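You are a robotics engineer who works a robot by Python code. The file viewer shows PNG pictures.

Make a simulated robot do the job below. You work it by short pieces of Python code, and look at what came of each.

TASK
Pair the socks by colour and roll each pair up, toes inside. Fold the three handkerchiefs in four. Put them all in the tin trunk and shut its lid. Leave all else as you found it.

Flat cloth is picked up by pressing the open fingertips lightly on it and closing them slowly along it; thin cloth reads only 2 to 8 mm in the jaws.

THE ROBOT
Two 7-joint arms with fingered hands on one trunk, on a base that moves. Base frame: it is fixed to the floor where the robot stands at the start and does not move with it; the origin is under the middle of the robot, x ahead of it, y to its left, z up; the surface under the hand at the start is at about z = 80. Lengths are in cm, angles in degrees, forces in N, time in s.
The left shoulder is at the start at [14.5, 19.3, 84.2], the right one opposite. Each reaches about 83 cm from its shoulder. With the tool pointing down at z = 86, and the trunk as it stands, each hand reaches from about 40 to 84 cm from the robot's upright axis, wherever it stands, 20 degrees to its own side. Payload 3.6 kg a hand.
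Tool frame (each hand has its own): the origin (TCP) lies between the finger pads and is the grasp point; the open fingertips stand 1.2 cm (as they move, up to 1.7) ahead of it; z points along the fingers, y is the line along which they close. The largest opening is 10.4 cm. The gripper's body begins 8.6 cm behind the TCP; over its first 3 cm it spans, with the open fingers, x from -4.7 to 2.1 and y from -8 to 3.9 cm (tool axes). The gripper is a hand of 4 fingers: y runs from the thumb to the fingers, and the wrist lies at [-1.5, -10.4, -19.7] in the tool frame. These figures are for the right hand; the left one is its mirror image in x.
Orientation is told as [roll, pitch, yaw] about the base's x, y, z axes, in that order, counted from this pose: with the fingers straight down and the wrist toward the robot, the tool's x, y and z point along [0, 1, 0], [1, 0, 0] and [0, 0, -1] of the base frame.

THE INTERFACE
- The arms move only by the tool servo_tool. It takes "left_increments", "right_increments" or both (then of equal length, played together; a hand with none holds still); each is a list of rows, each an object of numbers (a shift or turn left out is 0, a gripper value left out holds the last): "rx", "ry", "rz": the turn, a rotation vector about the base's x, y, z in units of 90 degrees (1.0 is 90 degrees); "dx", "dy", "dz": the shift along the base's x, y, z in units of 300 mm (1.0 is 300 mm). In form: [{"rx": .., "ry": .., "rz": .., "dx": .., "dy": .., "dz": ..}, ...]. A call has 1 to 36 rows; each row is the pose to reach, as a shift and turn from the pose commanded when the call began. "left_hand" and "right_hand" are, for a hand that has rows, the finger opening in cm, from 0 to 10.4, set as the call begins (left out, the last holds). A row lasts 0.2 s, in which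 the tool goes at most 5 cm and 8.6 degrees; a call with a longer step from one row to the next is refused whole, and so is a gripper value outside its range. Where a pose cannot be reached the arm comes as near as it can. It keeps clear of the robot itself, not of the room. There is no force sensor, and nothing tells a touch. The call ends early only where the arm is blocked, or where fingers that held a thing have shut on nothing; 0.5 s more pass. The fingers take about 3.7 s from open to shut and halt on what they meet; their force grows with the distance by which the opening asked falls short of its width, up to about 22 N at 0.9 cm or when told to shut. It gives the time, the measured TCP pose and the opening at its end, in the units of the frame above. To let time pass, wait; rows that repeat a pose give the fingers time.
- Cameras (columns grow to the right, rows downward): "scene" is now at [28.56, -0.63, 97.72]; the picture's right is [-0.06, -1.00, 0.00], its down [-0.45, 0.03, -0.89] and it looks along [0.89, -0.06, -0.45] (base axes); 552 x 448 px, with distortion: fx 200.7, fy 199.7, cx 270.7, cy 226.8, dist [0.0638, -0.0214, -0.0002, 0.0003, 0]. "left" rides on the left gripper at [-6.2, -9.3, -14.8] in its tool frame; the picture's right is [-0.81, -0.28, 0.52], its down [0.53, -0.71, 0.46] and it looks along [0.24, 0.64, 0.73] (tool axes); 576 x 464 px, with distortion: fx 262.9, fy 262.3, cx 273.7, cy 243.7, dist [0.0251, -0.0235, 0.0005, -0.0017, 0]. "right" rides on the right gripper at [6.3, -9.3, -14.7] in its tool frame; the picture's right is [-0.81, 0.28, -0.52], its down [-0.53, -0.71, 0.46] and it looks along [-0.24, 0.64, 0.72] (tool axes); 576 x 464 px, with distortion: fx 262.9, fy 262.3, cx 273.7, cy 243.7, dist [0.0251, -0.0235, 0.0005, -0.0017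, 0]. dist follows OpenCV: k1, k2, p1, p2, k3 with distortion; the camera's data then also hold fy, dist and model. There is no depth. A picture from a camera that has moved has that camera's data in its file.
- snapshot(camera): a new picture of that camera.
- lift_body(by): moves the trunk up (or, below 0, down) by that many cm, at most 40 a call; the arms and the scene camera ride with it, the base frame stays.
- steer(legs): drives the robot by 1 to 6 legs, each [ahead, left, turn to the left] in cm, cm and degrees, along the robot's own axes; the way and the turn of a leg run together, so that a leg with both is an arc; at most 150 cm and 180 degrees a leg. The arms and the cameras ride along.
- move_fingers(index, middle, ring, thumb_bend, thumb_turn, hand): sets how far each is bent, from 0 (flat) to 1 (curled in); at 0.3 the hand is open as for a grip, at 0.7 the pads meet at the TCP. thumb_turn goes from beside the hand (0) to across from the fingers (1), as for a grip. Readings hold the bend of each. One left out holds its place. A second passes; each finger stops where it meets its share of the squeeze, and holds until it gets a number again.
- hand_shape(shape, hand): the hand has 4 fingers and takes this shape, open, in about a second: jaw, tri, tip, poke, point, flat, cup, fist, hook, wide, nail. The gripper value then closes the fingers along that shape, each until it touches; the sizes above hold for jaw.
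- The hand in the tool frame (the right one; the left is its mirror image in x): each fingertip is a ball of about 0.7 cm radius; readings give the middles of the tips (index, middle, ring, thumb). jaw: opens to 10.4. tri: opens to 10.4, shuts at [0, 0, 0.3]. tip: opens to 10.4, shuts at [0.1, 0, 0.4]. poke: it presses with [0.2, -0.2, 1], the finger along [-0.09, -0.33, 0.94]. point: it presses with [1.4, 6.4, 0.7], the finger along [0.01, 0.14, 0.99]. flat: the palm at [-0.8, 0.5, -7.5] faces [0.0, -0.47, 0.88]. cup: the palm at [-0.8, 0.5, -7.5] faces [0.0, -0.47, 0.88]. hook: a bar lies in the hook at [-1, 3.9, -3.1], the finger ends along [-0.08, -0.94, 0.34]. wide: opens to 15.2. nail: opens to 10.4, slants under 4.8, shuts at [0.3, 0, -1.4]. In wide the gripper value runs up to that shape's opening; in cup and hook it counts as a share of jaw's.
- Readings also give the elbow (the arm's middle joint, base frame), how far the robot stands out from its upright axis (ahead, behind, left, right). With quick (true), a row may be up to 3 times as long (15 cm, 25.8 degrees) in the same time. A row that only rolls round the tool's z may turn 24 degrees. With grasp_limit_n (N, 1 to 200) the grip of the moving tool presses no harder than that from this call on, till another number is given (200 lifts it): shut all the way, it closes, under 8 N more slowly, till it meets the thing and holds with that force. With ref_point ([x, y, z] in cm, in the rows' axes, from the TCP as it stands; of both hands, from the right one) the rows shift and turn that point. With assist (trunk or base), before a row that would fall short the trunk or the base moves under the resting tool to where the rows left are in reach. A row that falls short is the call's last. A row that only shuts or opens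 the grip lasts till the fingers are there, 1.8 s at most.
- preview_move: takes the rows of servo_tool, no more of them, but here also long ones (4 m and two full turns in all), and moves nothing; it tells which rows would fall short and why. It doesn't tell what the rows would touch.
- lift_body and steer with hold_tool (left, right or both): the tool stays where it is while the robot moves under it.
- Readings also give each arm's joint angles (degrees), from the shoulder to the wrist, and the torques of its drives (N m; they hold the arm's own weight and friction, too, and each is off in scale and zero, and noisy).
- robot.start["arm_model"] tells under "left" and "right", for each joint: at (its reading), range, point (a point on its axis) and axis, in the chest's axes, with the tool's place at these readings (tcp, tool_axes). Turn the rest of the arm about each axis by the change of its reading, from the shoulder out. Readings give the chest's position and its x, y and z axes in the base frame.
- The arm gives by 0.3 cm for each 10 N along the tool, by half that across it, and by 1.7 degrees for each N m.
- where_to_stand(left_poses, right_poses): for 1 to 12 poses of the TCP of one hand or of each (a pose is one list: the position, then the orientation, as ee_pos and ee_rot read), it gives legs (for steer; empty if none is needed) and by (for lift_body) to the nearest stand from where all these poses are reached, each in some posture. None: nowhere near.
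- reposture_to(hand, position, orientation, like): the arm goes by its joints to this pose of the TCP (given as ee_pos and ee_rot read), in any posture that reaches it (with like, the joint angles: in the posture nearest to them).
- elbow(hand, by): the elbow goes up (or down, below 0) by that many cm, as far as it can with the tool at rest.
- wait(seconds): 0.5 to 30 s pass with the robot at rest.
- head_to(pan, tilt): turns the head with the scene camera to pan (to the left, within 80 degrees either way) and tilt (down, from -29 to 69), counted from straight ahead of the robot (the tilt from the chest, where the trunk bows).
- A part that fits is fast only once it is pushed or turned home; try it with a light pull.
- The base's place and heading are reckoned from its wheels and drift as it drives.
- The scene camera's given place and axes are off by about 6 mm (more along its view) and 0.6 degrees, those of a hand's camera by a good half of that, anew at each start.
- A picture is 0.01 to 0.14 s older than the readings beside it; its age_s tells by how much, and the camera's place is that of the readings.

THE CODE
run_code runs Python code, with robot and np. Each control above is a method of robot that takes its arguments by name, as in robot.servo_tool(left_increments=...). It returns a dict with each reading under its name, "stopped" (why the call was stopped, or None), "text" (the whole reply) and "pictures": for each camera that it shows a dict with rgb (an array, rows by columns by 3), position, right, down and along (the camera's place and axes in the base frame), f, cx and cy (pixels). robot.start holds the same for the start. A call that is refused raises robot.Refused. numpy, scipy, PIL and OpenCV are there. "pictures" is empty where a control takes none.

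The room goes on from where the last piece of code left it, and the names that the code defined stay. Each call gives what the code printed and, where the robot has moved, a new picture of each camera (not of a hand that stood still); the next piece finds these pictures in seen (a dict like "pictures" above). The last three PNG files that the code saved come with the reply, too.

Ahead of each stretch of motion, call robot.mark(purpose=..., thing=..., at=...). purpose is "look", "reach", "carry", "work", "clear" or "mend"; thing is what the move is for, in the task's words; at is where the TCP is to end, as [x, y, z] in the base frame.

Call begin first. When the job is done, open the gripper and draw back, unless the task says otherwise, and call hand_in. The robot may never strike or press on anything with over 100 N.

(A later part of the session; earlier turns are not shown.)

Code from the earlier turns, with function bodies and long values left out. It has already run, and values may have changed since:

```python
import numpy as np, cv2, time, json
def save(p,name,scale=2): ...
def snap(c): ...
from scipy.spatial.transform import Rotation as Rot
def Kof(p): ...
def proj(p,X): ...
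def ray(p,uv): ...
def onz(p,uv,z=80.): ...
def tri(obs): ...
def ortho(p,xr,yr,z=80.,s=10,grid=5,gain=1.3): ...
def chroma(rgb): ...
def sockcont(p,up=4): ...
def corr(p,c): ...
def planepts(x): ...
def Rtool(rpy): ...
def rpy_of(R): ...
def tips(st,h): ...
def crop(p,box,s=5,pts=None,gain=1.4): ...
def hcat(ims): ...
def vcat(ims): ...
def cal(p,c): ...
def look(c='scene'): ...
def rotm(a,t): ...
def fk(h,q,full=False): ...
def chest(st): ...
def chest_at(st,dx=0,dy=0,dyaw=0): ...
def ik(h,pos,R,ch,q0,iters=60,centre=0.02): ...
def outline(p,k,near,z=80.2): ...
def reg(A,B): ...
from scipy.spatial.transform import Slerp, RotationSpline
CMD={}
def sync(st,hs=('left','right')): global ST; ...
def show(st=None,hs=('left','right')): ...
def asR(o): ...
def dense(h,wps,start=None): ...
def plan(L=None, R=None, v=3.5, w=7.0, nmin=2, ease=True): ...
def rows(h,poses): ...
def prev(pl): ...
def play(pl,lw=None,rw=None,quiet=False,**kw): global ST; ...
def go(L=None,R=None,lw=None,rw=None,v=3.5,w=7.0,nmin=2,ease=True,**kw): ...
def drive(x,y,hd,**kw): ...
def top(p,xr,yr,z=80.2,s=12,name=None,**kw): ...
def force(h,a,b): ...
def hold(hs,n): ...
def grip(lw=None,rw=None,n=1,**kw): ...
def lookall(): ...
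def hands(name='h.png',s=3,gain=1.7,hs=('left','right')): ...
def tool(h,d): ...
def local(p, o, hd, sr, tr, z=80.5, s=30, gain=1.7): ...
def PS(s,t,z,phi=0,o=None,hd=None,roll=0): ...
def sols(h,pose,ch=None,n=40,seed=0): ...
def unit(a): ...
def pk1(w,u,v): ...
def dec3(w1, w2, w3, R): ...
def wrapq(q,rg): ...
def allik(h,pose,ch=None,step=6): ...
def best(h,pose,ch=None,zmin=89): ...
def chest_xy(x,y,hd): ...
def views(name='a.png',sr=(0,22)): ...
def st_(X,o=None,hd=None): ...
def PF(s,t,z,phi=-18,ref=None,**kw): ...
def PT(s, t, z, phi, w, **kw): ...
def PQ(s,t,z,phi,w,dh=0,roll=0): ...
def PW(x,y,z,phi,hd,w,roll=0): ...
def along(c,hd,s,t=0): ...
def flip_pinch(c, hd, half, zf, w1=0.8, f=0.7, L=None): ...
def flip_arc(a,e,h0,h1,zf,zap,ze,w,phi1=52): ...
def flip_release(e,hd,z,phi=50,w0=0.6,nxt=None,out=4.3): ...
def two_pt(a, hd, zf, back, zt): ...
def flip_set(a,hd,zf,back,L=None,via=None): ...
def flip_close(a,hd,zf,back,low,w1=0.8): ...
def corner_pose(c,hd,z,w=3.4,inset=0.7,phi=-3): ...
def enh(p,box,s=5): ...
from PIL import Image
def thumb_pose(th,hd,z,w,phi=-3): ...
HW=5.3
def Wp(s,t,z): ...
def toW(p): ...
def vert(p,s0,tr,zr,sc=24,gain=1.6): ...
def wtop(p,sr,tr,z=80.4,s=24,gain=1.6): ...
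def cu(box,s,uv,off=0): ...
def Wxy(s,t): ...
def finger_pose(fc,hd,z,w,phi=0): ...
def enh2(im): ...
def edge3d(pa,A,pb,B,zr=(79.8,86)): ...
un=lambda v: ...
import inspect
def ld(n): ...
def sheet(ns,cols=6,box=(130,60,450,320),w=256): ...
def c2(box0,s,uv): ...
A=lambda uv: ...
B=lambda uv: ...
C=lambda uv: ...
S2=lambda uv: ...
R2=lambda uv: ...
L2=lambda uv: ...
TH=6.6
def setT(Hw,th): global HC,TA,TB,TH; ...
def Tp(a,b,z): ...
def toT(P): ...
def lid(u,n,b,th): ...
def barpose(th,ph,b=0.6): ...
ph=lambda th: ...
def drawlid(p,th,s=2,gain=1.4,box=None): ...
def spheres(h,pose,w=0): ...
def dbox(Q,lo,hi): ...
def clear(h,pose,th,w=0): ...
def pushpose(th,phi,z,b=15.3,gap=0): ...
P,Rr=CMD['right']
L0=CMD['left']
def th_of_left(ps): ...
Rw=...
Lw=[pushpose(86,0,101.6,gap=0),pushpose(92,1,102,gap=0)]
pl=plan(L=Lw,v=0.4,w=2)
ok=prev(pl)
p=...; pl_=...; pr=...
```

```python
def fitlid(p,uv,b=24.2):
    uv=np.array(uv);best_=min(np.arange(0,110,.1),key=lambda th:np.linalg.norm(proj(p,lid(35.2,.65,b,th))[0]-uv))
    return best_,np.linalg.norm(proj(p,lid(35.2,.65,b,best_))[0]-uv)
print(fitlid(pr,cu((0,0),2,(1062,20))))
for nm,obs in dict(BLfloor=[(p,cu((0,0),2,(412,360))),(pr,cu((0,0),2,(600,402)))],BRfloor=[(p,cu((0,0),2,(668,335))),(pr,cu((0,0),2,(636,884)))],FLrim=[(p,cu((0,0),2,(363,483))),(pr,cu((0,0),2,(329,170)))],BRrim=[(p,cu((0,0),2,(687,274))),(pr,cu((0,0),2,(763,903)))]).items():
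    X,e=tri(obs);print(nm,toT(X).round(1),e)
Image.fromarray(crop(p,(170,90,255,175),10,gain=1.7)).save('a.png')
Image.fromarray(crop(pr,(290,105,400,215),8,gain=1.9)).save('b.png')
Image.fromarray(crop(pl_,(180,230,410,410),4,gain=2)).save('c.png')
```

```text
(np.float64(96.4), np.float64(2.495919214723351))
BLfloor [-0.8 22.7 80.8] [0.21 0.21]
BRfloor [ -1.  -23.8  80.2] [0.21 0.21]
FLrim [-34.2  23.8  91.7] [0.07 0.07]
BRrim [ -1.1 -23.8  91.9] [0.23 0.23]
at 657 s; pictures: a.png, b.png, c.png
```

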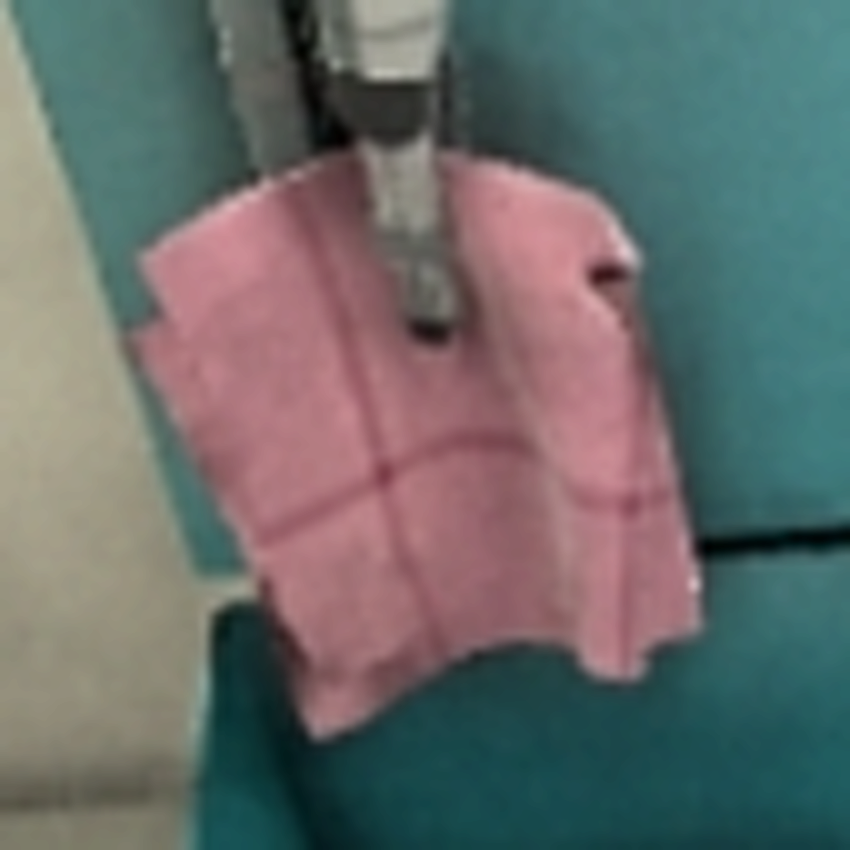

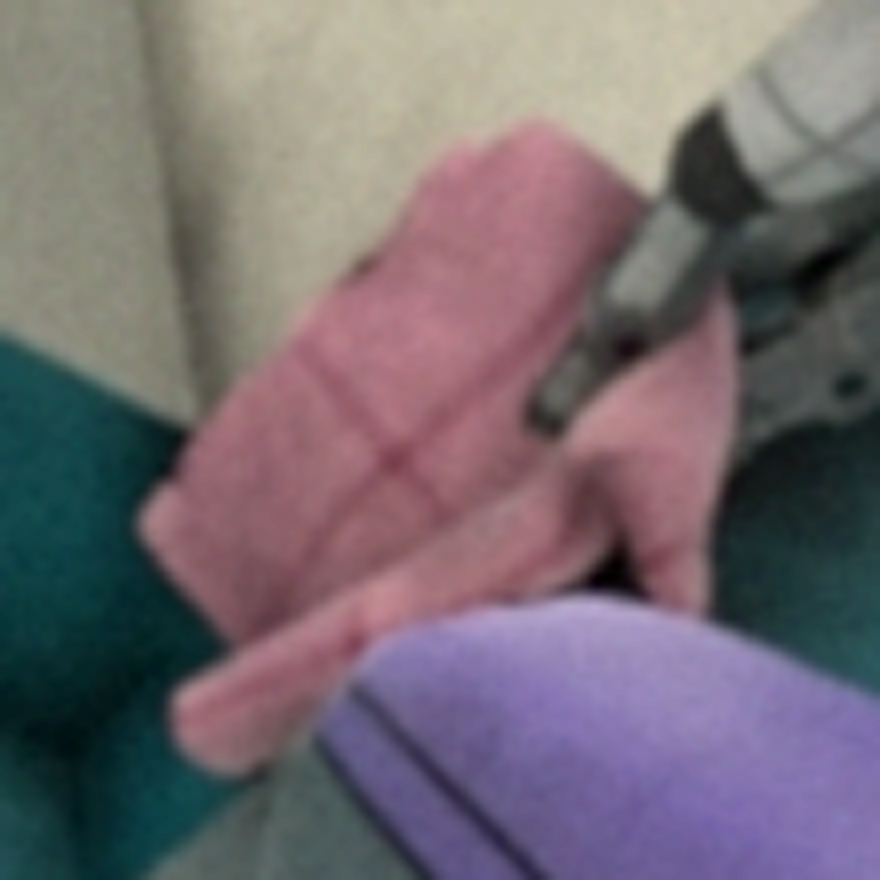

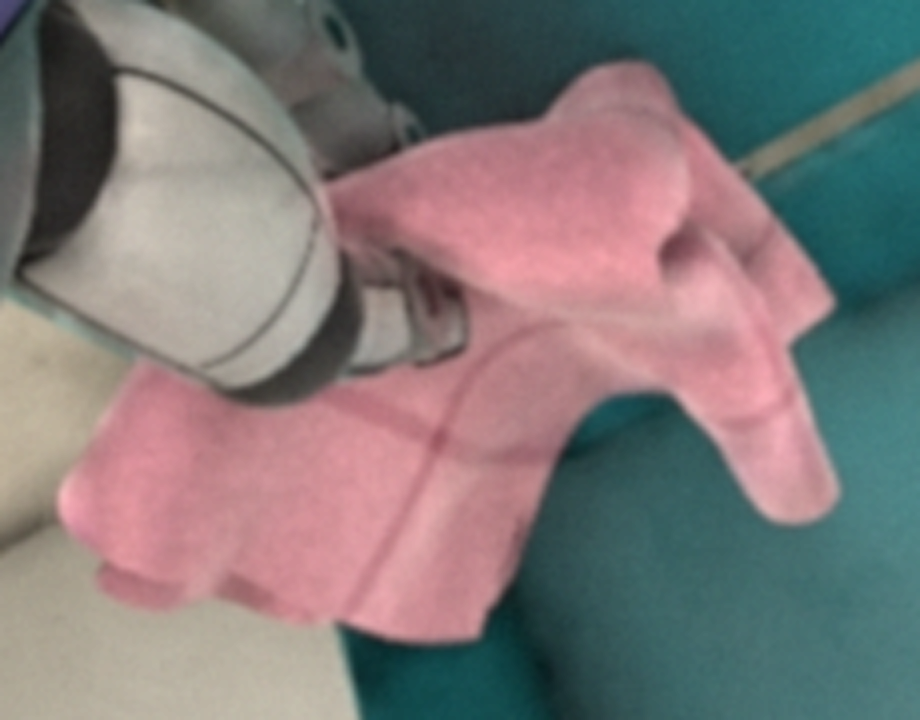

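```python
A=lambda uv:(p,cu((170,90),10,uv));B=lambda uv:(pr,cu((290,105),8,uv));C=lambda uv:(pl_,cu((180,230),4,uv))
T0=toT(CMD['left'][0])
for nm,obs in dict(tube=[A((615,680)),B((200,745)),C((800,515))],crease=[A((545,640)),C((620,393))],Tleft=[A((320,738)),B((142,520)),C((482,637))],Fright=[A((703,630)),C((833,303))],topleft=[A((143,262)),B((535,122)),C((62,500))],topright=[A((635,258)),C((640,65))]).items():
    X,e=tri(obs);print(nm,(toT(X)-T0).round(1),e)
LID=96.4
def Lp_(a,b,z,phi,yaw=0,roll=0): return (Tp(a,b,z),Rtool([0,0,0]) if False else Rot.from_euler('z',TH+yaw,degrees=True).as_matrix()@Rtool([roll,phi,0]))
for a_,z_,phi in [(-5.3,92,0),(-4.5,92,-6),(-17.5,83.2,-15),(-17.5,83.2,-20),(-18.5,83,-17),(-22.5,83.4,-12),(-22.5,83.4,-16)]:
    q=Lp_(a_,15,z_,phi);o=best('left',q);print(a_,z_,phi,clear('left',q,LID,3),None if o is None else (o[0].round(),toT(o[1]).round(),round(o[2])))
```

```text
tube [-4.1 -3.1 -9.4] [0.12 0.56 0.46]
crease [ -0.5  -0.7 -10.2] [0.3 0.3]
Tleft [ -3.5   5.4 -10.8] [0.21 0.34 0.28]
Fright [ -0.8  -5.7 -10.2] [0.04 0.04]
topleft [-1.8  6.5  1.4] [0.07 0.16 0.14]
topright [ 1.1 -5.3 -0.5] [0.01 0.01]
-5.3 92 0 {'lid': 1.7, 'i': 4, 'box': 1.3, 'j': 0, 'wall': 8.1} (array([113.,  13., -91.,  54.,  59., -59.,  52.]), array([-39.,  34., 114.]), 36)
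-4.5 92 -6 {'lid': 1.3, 'i': 3, 'box': 0.5, 'j': 1, 'wall': 7.6} (array([112.,  15., -93.,  59.,  52., -56.,  59.]), array([-39.,  35., 114.]), 38)
-17.5 83.2 -15 {'lid': 15.5, 'i': 3, 'box': 2.2, 'j': 14, 'wall': 21.1} (array([ 97.,  29., -96.,  99.,  15., -70.,  90.]), array([-43.,  43., 107.]), 45)
-17.5 83.2 -20 {'lid': 15.8, 'i': 3, 'box': 0.7, 'j': 14, 'wall': 21.5} (array([ 96.,  30., -98., 101.,   8., -71.,  95.]), array([-43.,  43., 106.]), 44)
-18.5 83 -17 {'lid': 16.6, 'i': 4, 'box': 1.2, 'j': 15, 'wall': 22.3} (array([ 97.,  30., -98., 102.,  12., -71.,  94.]), array([-43.,  43., 107.]), 44)
-22.5 83.4 -12 {'lid': 20.1, 'i': 3, 'box': 1.5, 'j': 15, 'wall': 26.0} (array([ 102.,   31., -103.,  110.,   19.,  -75.,   97.]), array([-43.,  44., 109.]), 40)
-22.5 83.4 -16 {'lid': 20.3, 'i': 3, 'box': 0.8, 'j': 15, 'wall': 26.2} (array([ 102.,   31., -105.,  111.,   13.,  -77.,  101.]), array([-43.,  44., 109.]), 38)
at 657 s; pictures: none, as the robot has not moved
```

```python
Lw=[Lp_(-4.7,15.1,97,0),Lp_(-5.0,15,92.8,-2),Lp_(-8.0,15,90.9,-6),Lp_(-12,15,88.4,-12)]
pl=plan(L=Lw,v=1.5,w=4);print([clear('left',q,LID)['box'] for q in pl['left']])
robot.mark(purpose='carry',thing='pink handkerchief',at=Tp(-18.8,15,83.3).round(1).tolist())
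play(pl)
p=look('scene');pr=look('right');pl_=look('left')
Image.fromarray(crop(p,(165,110,275,220),8,gain=1.9)).save('a.png')
Image.fromarray(crop(pr,(200,100,350,240),6,gain=2.2)).save('b.png')
Image.fromarray(crop(pl_,(170,190,410,410),4,gain=2.2)).save('c.png')
```

```text
[8.6, 7.7, 6.5, 5.3, 4.2, 3.2, 2.6, 3.0, 3.6, 4.6, 5.0, 4.9, 4.8, 4.8]
t 660.4 stopped None base [19.37, -67.0, 5.6] chest [24.4, -66.55, 118.21] out [69.0, 26.0, 37.0, 49.0]
left [83.35, -55.63, 88.42] [-0.1, -12.1, 6.7] cmd [ 83.41 -55.61  88.4 ] w 0.0 q [94.4, 25.5, -78.2, 88.8, 23.7, -69.6, 70.2] el [50.2, -33.7, 106.2]
   tips [[84.04, -56.15, 88.05], [83.57, -54.52, 88.01], [83.08, -52.84, 88.34], [82.41, -55.78, 87.77]] tq [13.07, 0.44, 7.2, 1.37, -0.94, 0.23, 0.07]
at 660 s; pictures: scene, left, a.png, b.png, c.png
```

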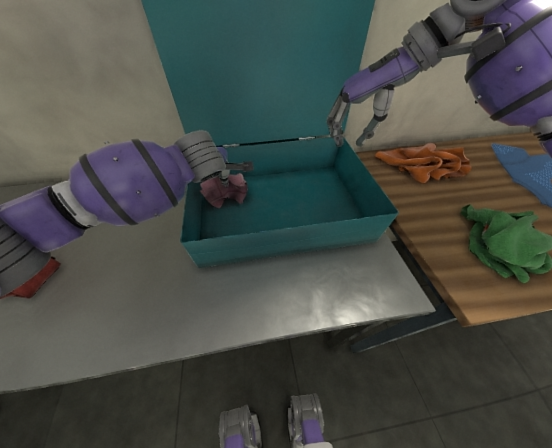

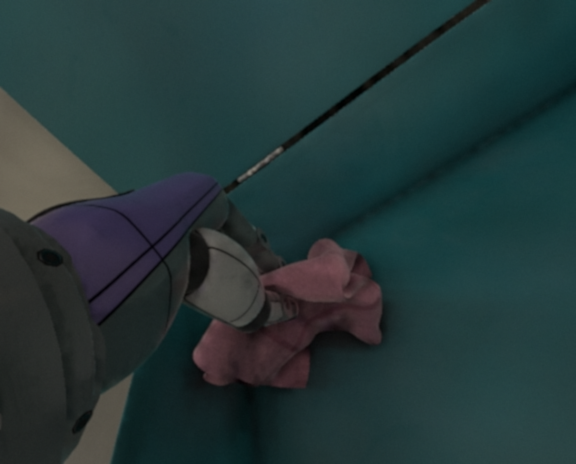

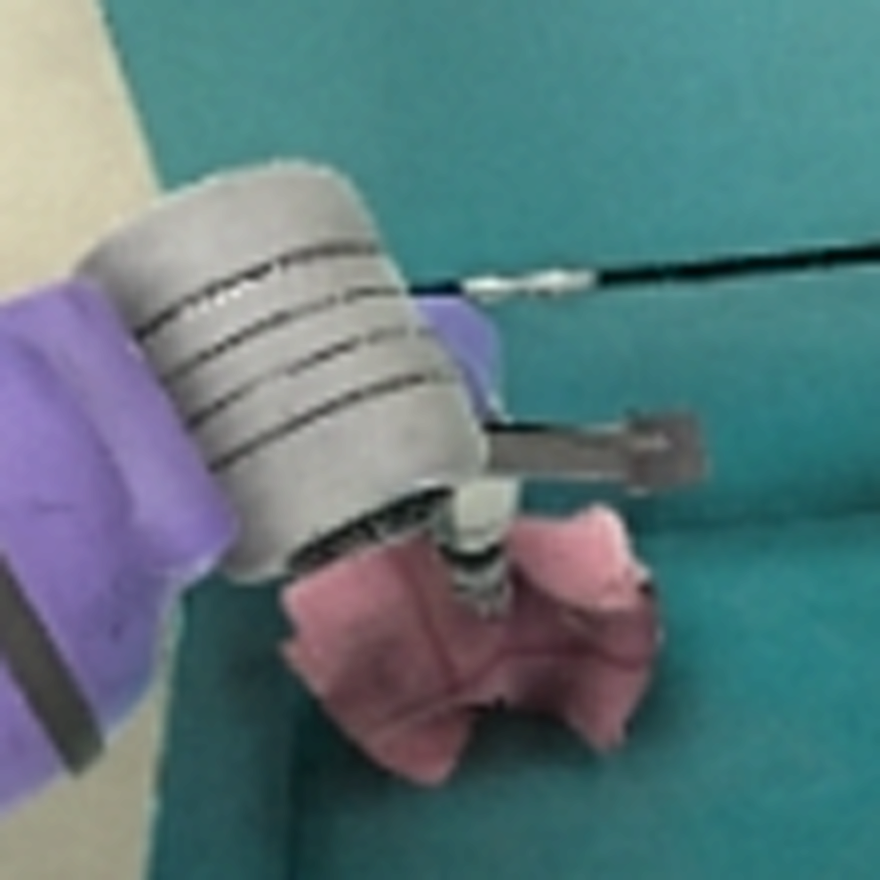

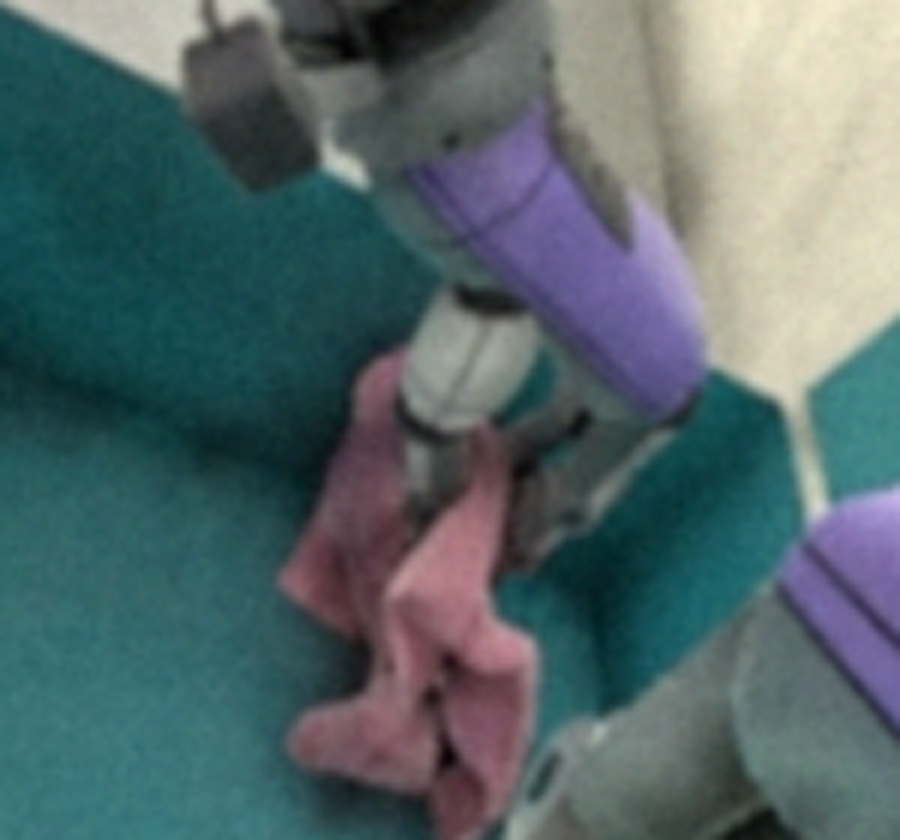

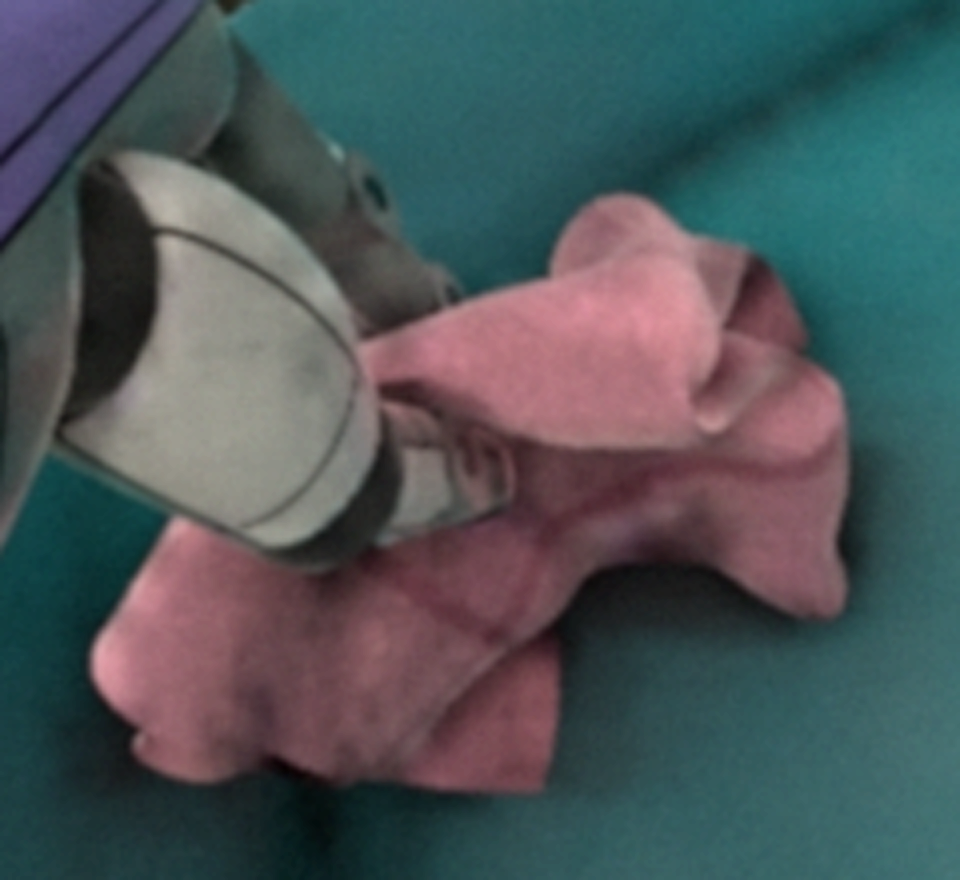

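```python
def hh(a_,b_,wa=0,wb=0):
    C1,r1=spheres('left',a_,wa);C2,r2=spheres('right',b_,wb)
    return round(float((np.linalg.norm(C1[:,None]-C2[None],axis=2)-r1[:,None]-r2[None]).min()),1)
def lowest(h,ps,w=0):
    C,r=spheres(h,ps,w);return round(float((C[:,2]-r).min()),1)
La=[Lp_(-13.5,14.5,93,-6,-10),Lp_(-19,14,95,0,-50),Lp_(-24.8,17.5,94,0,-90)]
Lb=[Lp_(-25,18.3,91.8,4,-90),Lp_(-25,15.2,89.7,14,-90),Lp_(-25,12.2,87.1,25,-90),Lp_(-25,10.2,84.7,35,-90),Lp_(-25,9,83.1,42,-90)]
for q in La+Lb+[Lp_(-25,4.5,83.2,42,-90)]:
    o=best('left',q);print(toT(q[0]).round(1),clear('left',q,LID),lowest('left',q),lowest('left',q,3),hh(q,CMD['right'],3,2.4),None if o is None else (o[0].round(),toT(o[1]).round(),round(o[2])))
pl=plan(L=La+Lb+[Lp_(-25,4.5,83.2,42,-90)],v=1.6,w=6);prev(pl)
```

```text
[-13.5  14.5  93. ] {'lid': 10.9, 'i': 5, 'box': 5.7, 'j': 2, 'wall': 16.7} 91.9 91.8 17.0 (array([113.,  29., -94.,  91.,  47., -61.,  65.]), array([-41.,  42., 115.]), 52)
[-19.  14.  95.] {'lid': 14.9, 'i': 8, 'box': 7.9, 'j': 2, 'wall': 20.4} 93.9 93.9 19.8 (array([114.,  36., -89.,  92.,  81., -52.,   9.]), array([-43.,  46., 115.]), 56)
[-24.8  17.5  94. ] {'lid': 20.6, 'i': 14, 'box': 4.8, 'j': 16, 'wall': 24.8} 92.9 92.9 22.8 (array([108.,  41., -83.,  90., 109., -64., -47.]), array([-44.,  48., 113.]), 51)
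[-25.   18.3  91.8] {'lid': 20.6, 'i': 14, 'box': 3.2, 'j': 17, 'wall': 25.0} 90.7 90.5 23.6 (array([116.,  40., -97.,  90., 113., -58., -48.]), array([-44.,  48., 116.]), 50)
[-25.   15.2  89.7] {'lid': 20.3, 'i': 14, 'box': 6.2, 'j': 17, 'wall': 25.0} 88.4 88.1 20.0 (array([110.,  31., -90.,  87.,  97., -67., -36.]), array([-42.,  43., 114.]), 48)
[-25.   12.2  87.1] {'lid': 20.1, 'i': 14, 'box': 7.4, 'j': 6, 'wall': 25.0} 85.7 85.1 16.0 (array([110.,  19., -93.,  79.,  90., -72., -29.]), array([-40.,  37., 113.]), 42)
[-25.   10.2  84.7] {'lid': 19.8, 'i': 14, 'box': 7.1, 'j': 9, 'wall': 25.0} 83.3 82.4 10.9 (array([108.,   8., -95.,  70.,  84., -79., -27.]), array([-39.,  31., 112.]), 31)
[-25.    9.   83.1] {'lid': 19.6, 'i': 14, 'box': 6.5, 'j': 15, 'wall': 25.0} 81.6 80.6 7.2 (array([105.,   1., -94.,  60.,  79., -84., -28.]), array([-39.,  27., 110.]), 24)
[-25.    4.5  83.2] {'lid': 19.6, 'i': 14, 'box': 6.6, 'j': 15, 'wall': 25.0} 81.7 80.7 2.8 (array([104.,  -9., -93.,  48.,  78., -85., -30.]), array([-40.,  22., 110.]), 14)
31 rows: every row is in reach
left fingertips at the last pose, as now bent (base frame): [[71.1, -67.7, 82.5], [72.8, -67.3, 82.6], [74.5, -67.2, 83.1], [71.6, -66.6, 83.6]]
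at 660 s; pictures: scene
```

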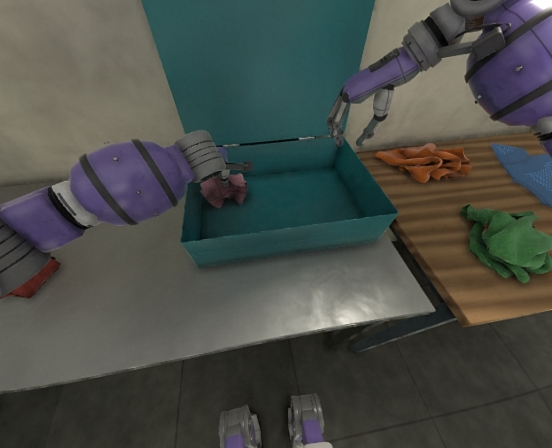

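```python
Rside=(Tp(-22,-20,104),Rtool([0,-6,TH+78]))
R0_=CMD['right']
def mix(a_,b_,f): return (a_[0]+(b_[0]-a_[0])*f,Slerp([0,1],Rot.from_matrix([a_[1],b_[1]]))(f).as_matrix())
pl=plan(L=La,R=[mix(R0_,Rside,f) for f in (.25,.65,1)],v=1.8,w=5.5)
robot.mark(purpose='mend',thing='pink handkerchief',at=La[-1][0].round(1).tolist())
play(pl)
p=look('scene');pr=look('right');pl_=look('left')
Image.fromarray(crop(p,(150,130,280,260),7,gain=1.9)).save('a.png')
Image.fromarray(crop(pr,(120,40,330,230),5,gain=2.2)).save('b.png')
Image.fromarray(crop(pl_,(170,190,440,420),4,gain=2.0)).save('c.png')
```

```text
t 664.9 stopped None base [19.37, -67.0, 5.6] chest [24.41, -66.56, 118.16] out [60.0, 26.0, 44.0, 52.0]
left [70.42, -54.62, 94.01] [0.0, -0.1, -83.5] cmd [ 70.4 -54.6  94. ] w 0.0 q [100.1, 39.1, -70.1, 89.6, 101.5, -70.8, -44.6] el [47.4, -27.3, 110.3]
   tips [[69.88, -55.22, 93.52], [71.52, -54.76, 93.54], [73.21, -54.34, 93.92], [70.26, -53.56, 93.57]] tq [12.77, 1.06, 6.89, 0.72, 0.53, 0.18, -0.01]
right [77.48, -91.62, 104.01] [0.2, -6.0, 84.7] cmd [ 77.5  -91.53 104.  ] w 2.45 q [97.6, 50.5, -40.4, 66.4, 104.4, -97.9, -62.5] el [51.0, -106.21, 112.0]
   tips [[77.09, -89.67, 103.74], [78.72, -89.8, 103.81], [80.46, -89.91, 104.14], [77.27, -93.56, 103.51]] tq [16.18, 2.22, 5.05, 2.8, 0.61, 0.27, 0.06]
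at 665 s; pictures: scene, right, left, a.png, b.png, c.png
```

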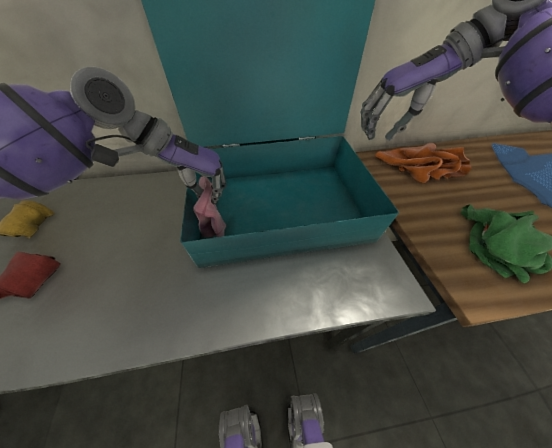

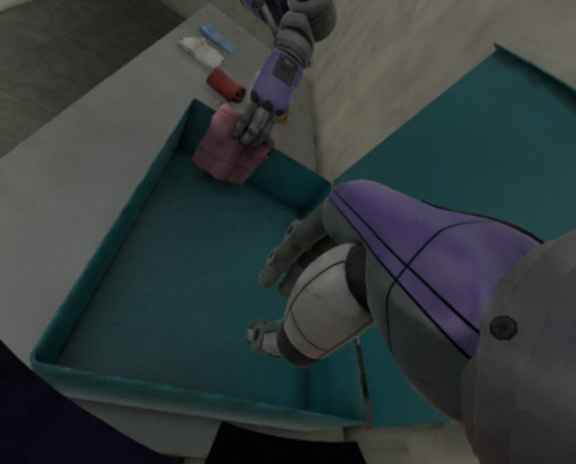

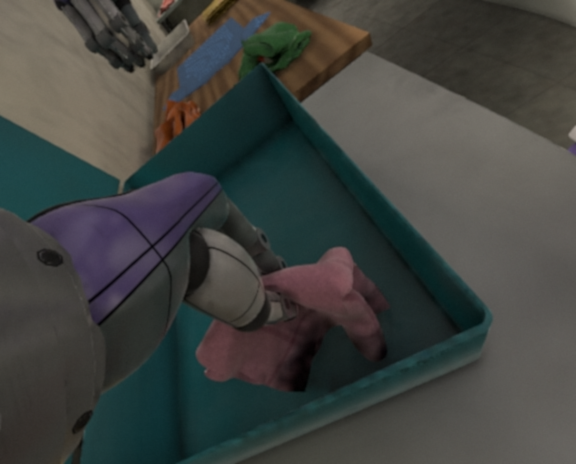

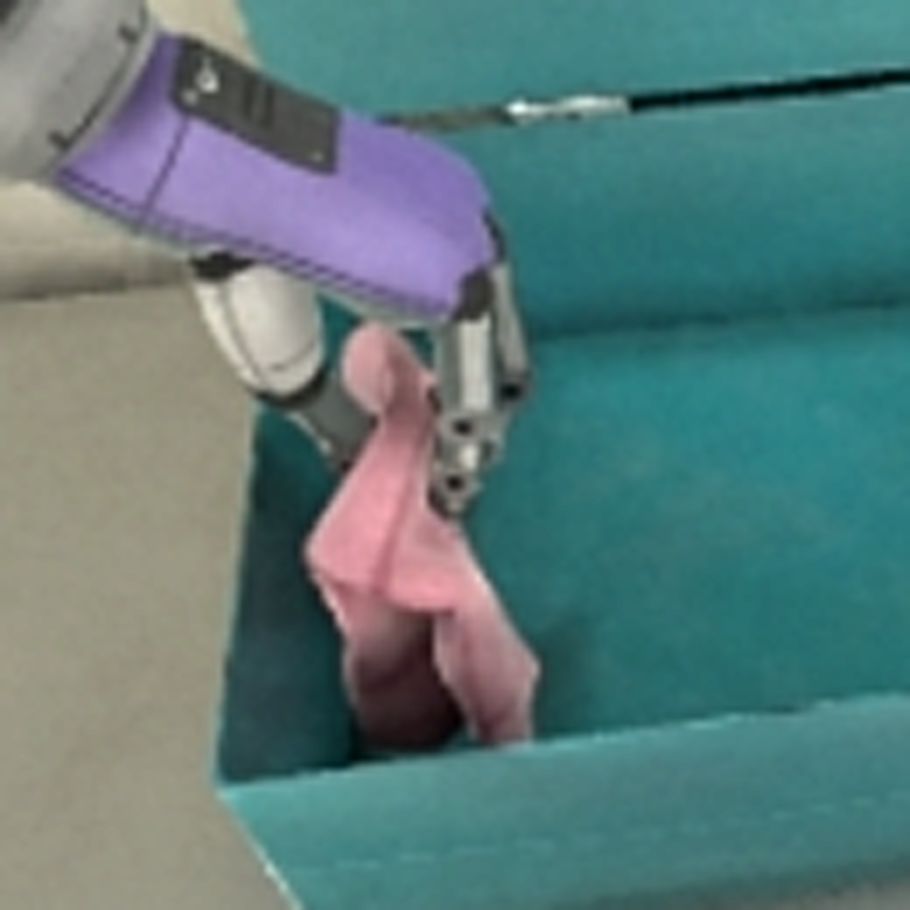

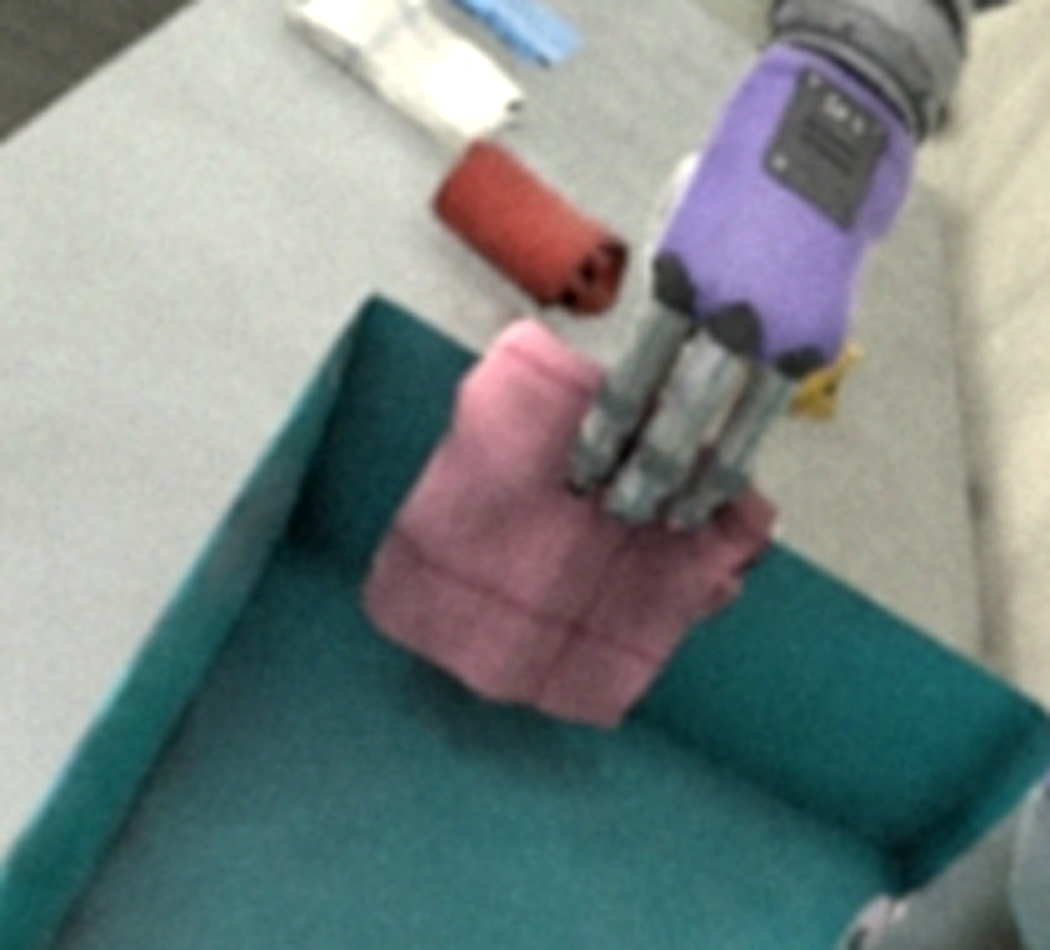

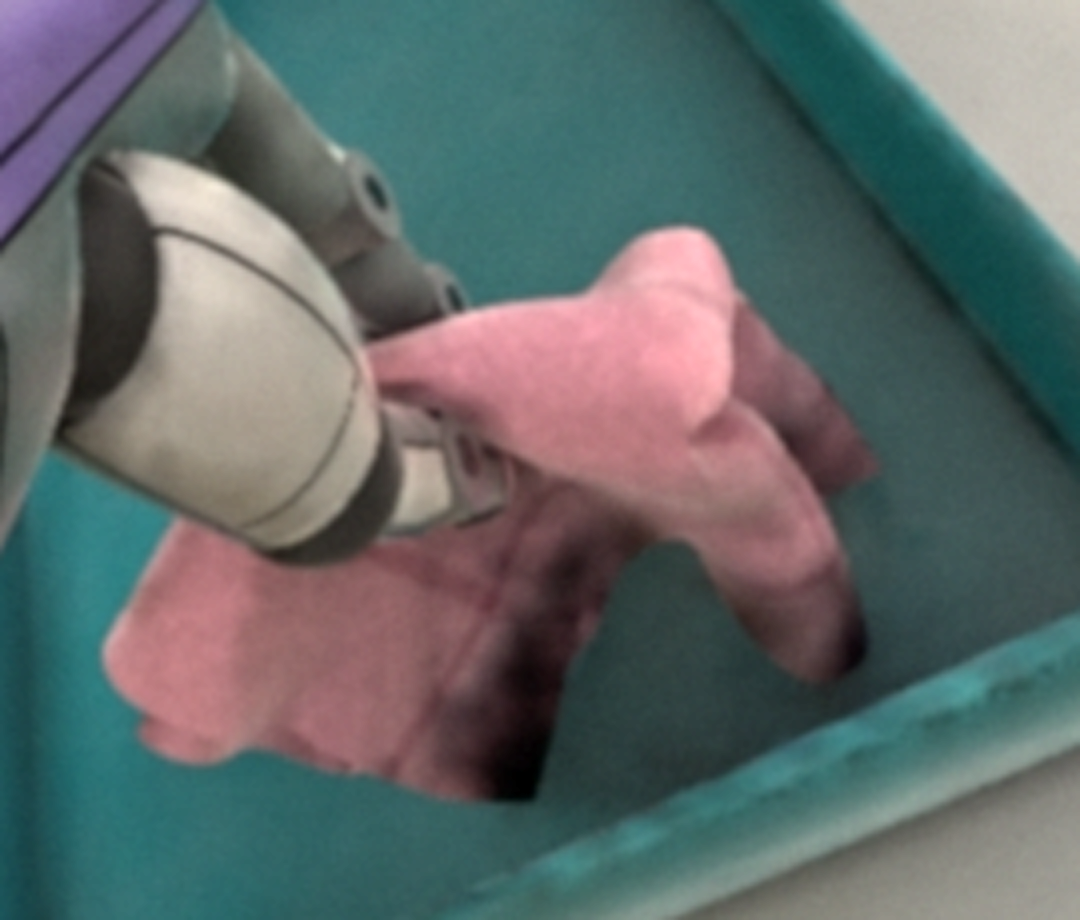

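```python
Lb=[Lp_(-25,17.8,92.0,6,-90),Lp_(-25,15.0,90.0,15,-90),Lp_(-25,11.8,87.4,26,-90)]
robot.mark(purpose='carry',thing='pink handkerchief',at=Tp(-25,8.5,83.1).round(1).tolist())
go(L=Lb,v=1.4,w=5)
p=look('scene');pr=look('right');pl_=look('left')
Image.fromarray(crop(p,(170,140,290,260),7,gain=1.9)).save('a.png')
Image.fromarray(crop(pr,(140,80,310,230),6,gain=2.2)).save('b.png')
Image.fromarray(crop(pl_,(170,190,440,464),4,gain=2.0)).save('c.png')
```

```text
t 667.6 stopped None base [19.37, -67.0, 5.6] chest [24.4, -66.55, 118.18] out [60.0, 26.0, 33.0, 52.0]
left [70.82, -60.27, 87.42] [-0.1, 26.0, -83.4] cmd [ 70.86 -60.28  87.4 ] w 0.0 q [105.5, 17.9, -85.2, 78.9, 83.8, -79.0, -29.0] el [53.4, -37.4, 111.0]
   tips [[70.25, -60.6, 86.75], [71.9, -60.17, 86.88], [73.6, -59.94, 87.32], [70.65, -59.13, 87.49]] tq [13.29, 0.51, 7.1, 0.63, 0.08, 0.11, -0.07]
at 668 s; pictures: scene, left, a.png, b.png, c.png
```

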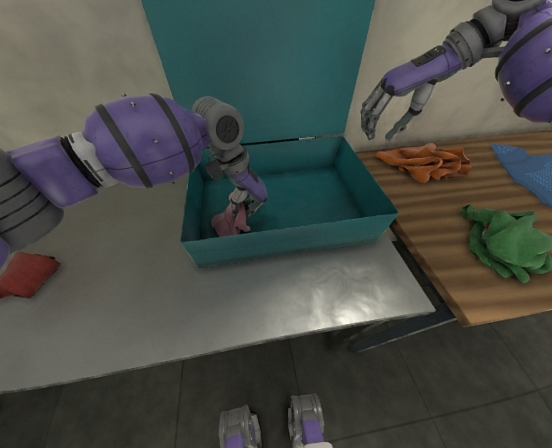

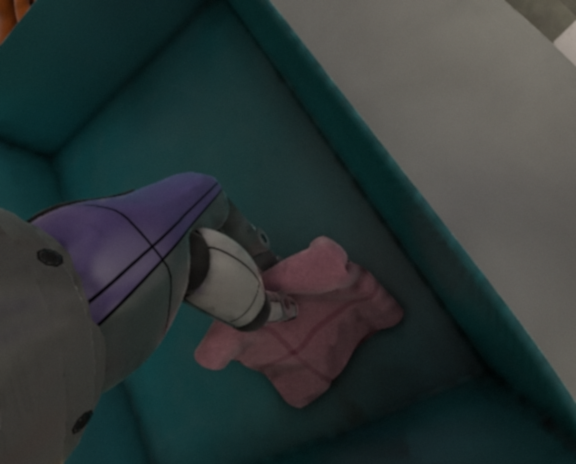

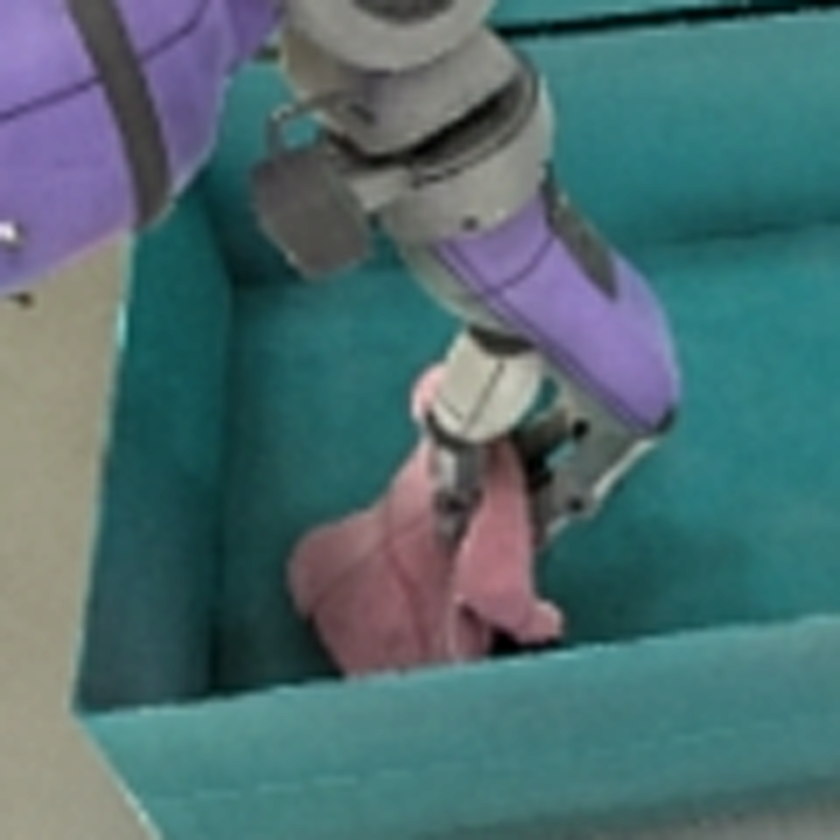

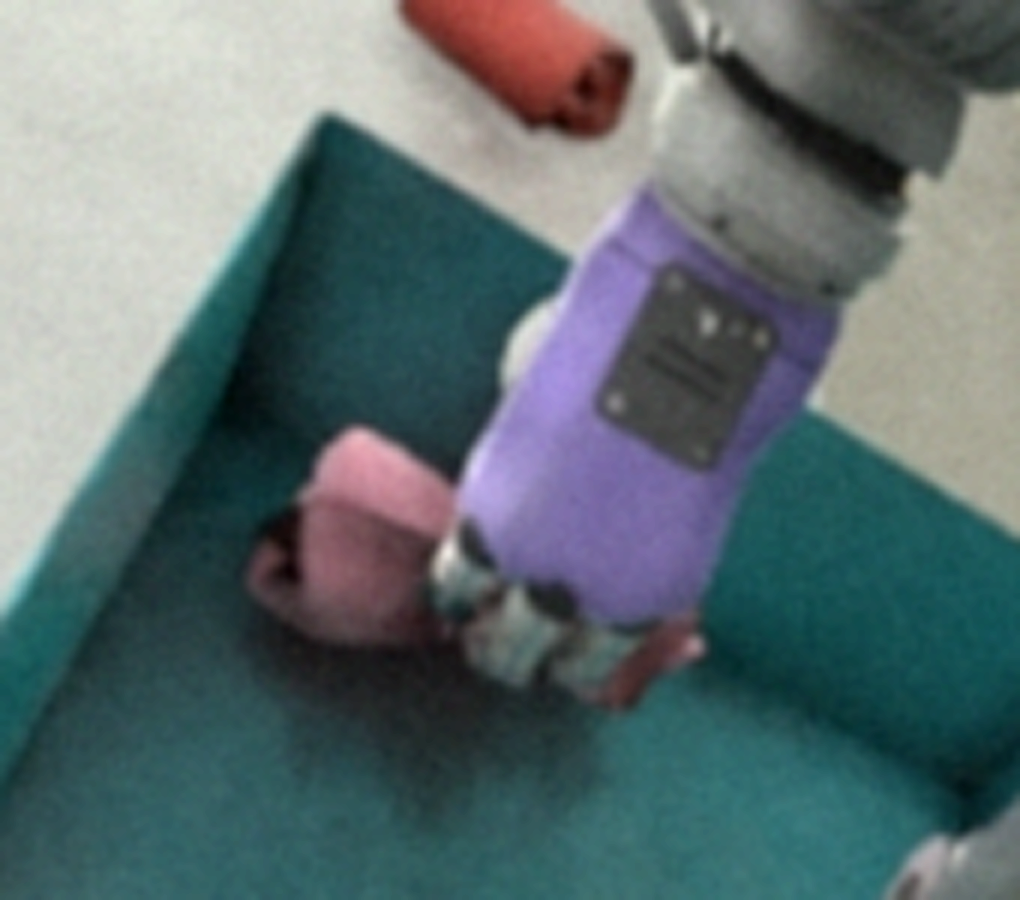

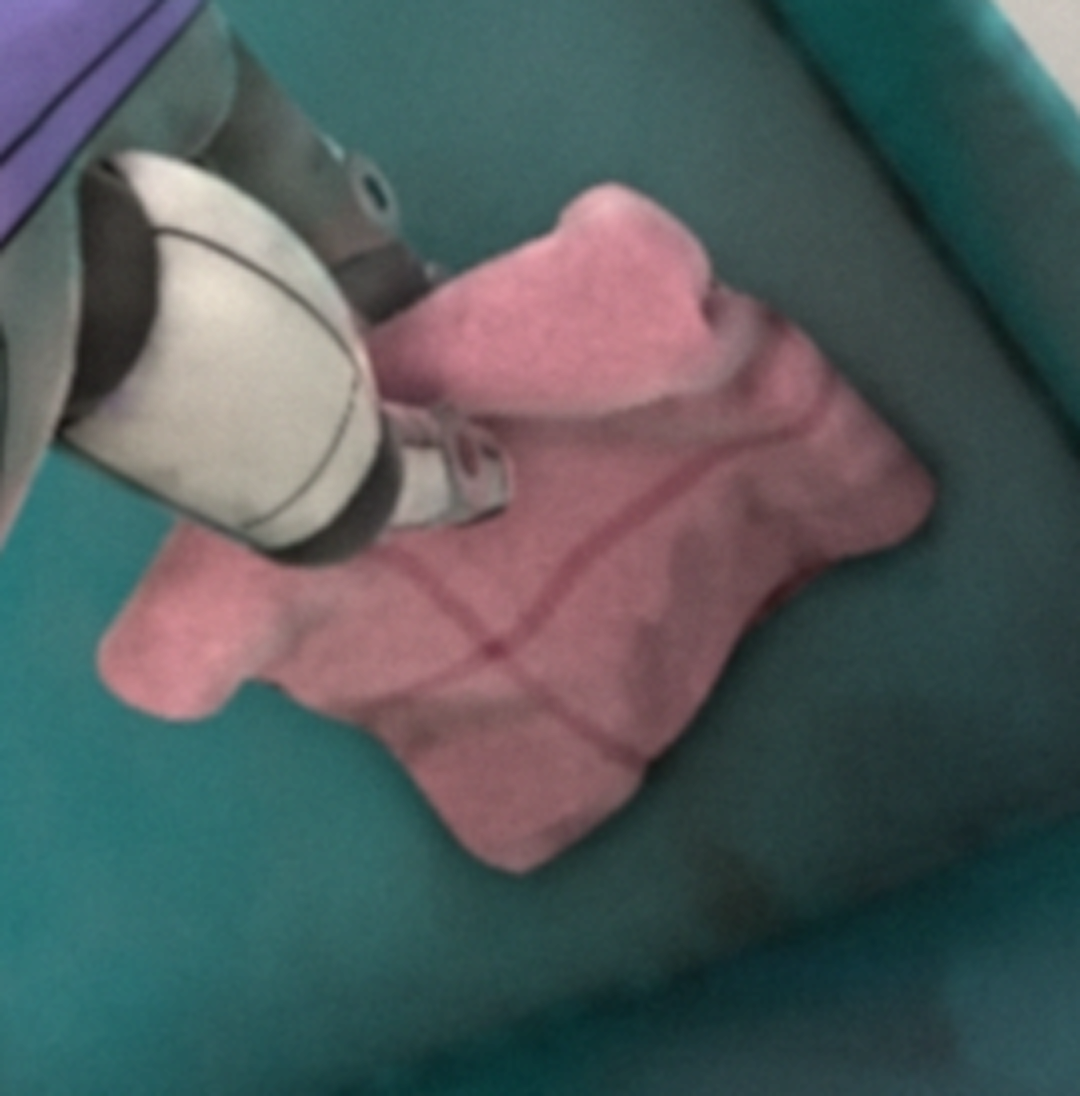

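```python
Lb=[Lp_(-25,9.6,85.0,36,-90),Lp_(-25,8.0,83.1,44,-90)]
go(L=Lb,v=1.2,w=4.5)
p=look('scene');pr=look('right');pl_=look('left')
def ttop(p,ar,br,z=80.8,s=30,gain=2.0):
    o=Tp(0,0,0);return local(p,(o[0],o[1]),TH,ar,br,z=z,s=s,gain=gain)
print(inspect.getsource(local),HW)
Image.fromarray(crop(p,(170,140,290,260),7,gain=1.9)).save('a.png')
Image.fromarray(crop(pl_,(170,190,440,464),4,gain=2.0)).save('c.png')
Image.fromarray(ttop(pl_,(-36,-12),(0,26))).save('b.png')
```

```text
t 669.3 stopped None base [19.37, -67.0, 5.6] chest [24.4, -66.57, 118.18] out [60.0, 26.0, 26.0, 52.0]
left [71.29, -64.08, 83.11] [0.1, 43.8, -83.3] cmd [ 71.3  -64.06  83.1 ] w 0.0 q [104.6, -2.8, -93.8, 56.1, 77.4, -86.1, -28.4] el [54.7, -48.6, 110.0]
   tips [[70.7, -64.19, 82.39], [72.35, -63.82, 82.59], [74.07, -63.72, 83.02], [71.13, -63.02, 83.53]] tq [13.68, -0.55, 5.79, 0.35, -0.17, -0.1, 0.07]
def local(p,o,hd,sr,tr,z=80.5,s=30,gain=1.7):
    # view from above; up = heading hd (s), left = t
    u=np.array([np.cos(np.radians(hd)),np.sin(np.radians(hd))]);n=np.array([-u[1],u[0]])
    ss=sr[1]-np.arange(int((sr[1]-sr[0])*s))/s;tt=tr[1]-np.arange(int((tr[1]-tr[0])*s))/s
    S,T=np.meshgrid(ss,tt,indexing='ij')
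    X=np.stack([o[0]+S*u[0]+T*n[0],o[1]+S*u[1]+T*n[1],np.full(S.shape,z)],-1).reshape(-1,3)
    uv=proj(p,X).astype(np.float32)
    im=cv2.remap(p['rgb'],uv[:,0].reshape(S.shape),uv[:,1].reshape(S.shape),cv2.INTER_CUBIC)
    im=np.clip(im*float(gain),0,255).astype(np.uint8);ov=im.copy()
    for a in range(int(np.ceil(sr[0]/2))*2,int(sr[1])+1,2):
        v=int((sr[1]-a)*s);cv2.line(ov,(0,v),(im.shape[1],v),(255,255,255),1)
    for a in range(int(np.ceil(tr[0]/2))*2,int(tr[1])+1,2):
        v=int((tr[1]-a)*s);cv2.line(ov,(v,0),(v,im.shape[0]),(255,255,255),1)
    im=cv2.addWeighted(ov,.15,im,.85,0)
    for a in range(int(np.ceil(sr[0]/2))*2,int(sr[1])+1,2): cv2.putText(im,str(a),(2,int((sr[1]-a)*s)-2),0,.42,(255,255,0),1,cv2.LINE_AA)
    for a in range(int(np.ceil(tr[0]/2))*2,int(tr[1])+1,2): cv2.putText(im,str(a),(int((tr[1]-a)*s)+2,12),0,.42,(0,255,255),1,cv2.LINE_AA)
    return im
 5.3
at 669 s; pictures: scene, left, a.png, c.png, b.png
```

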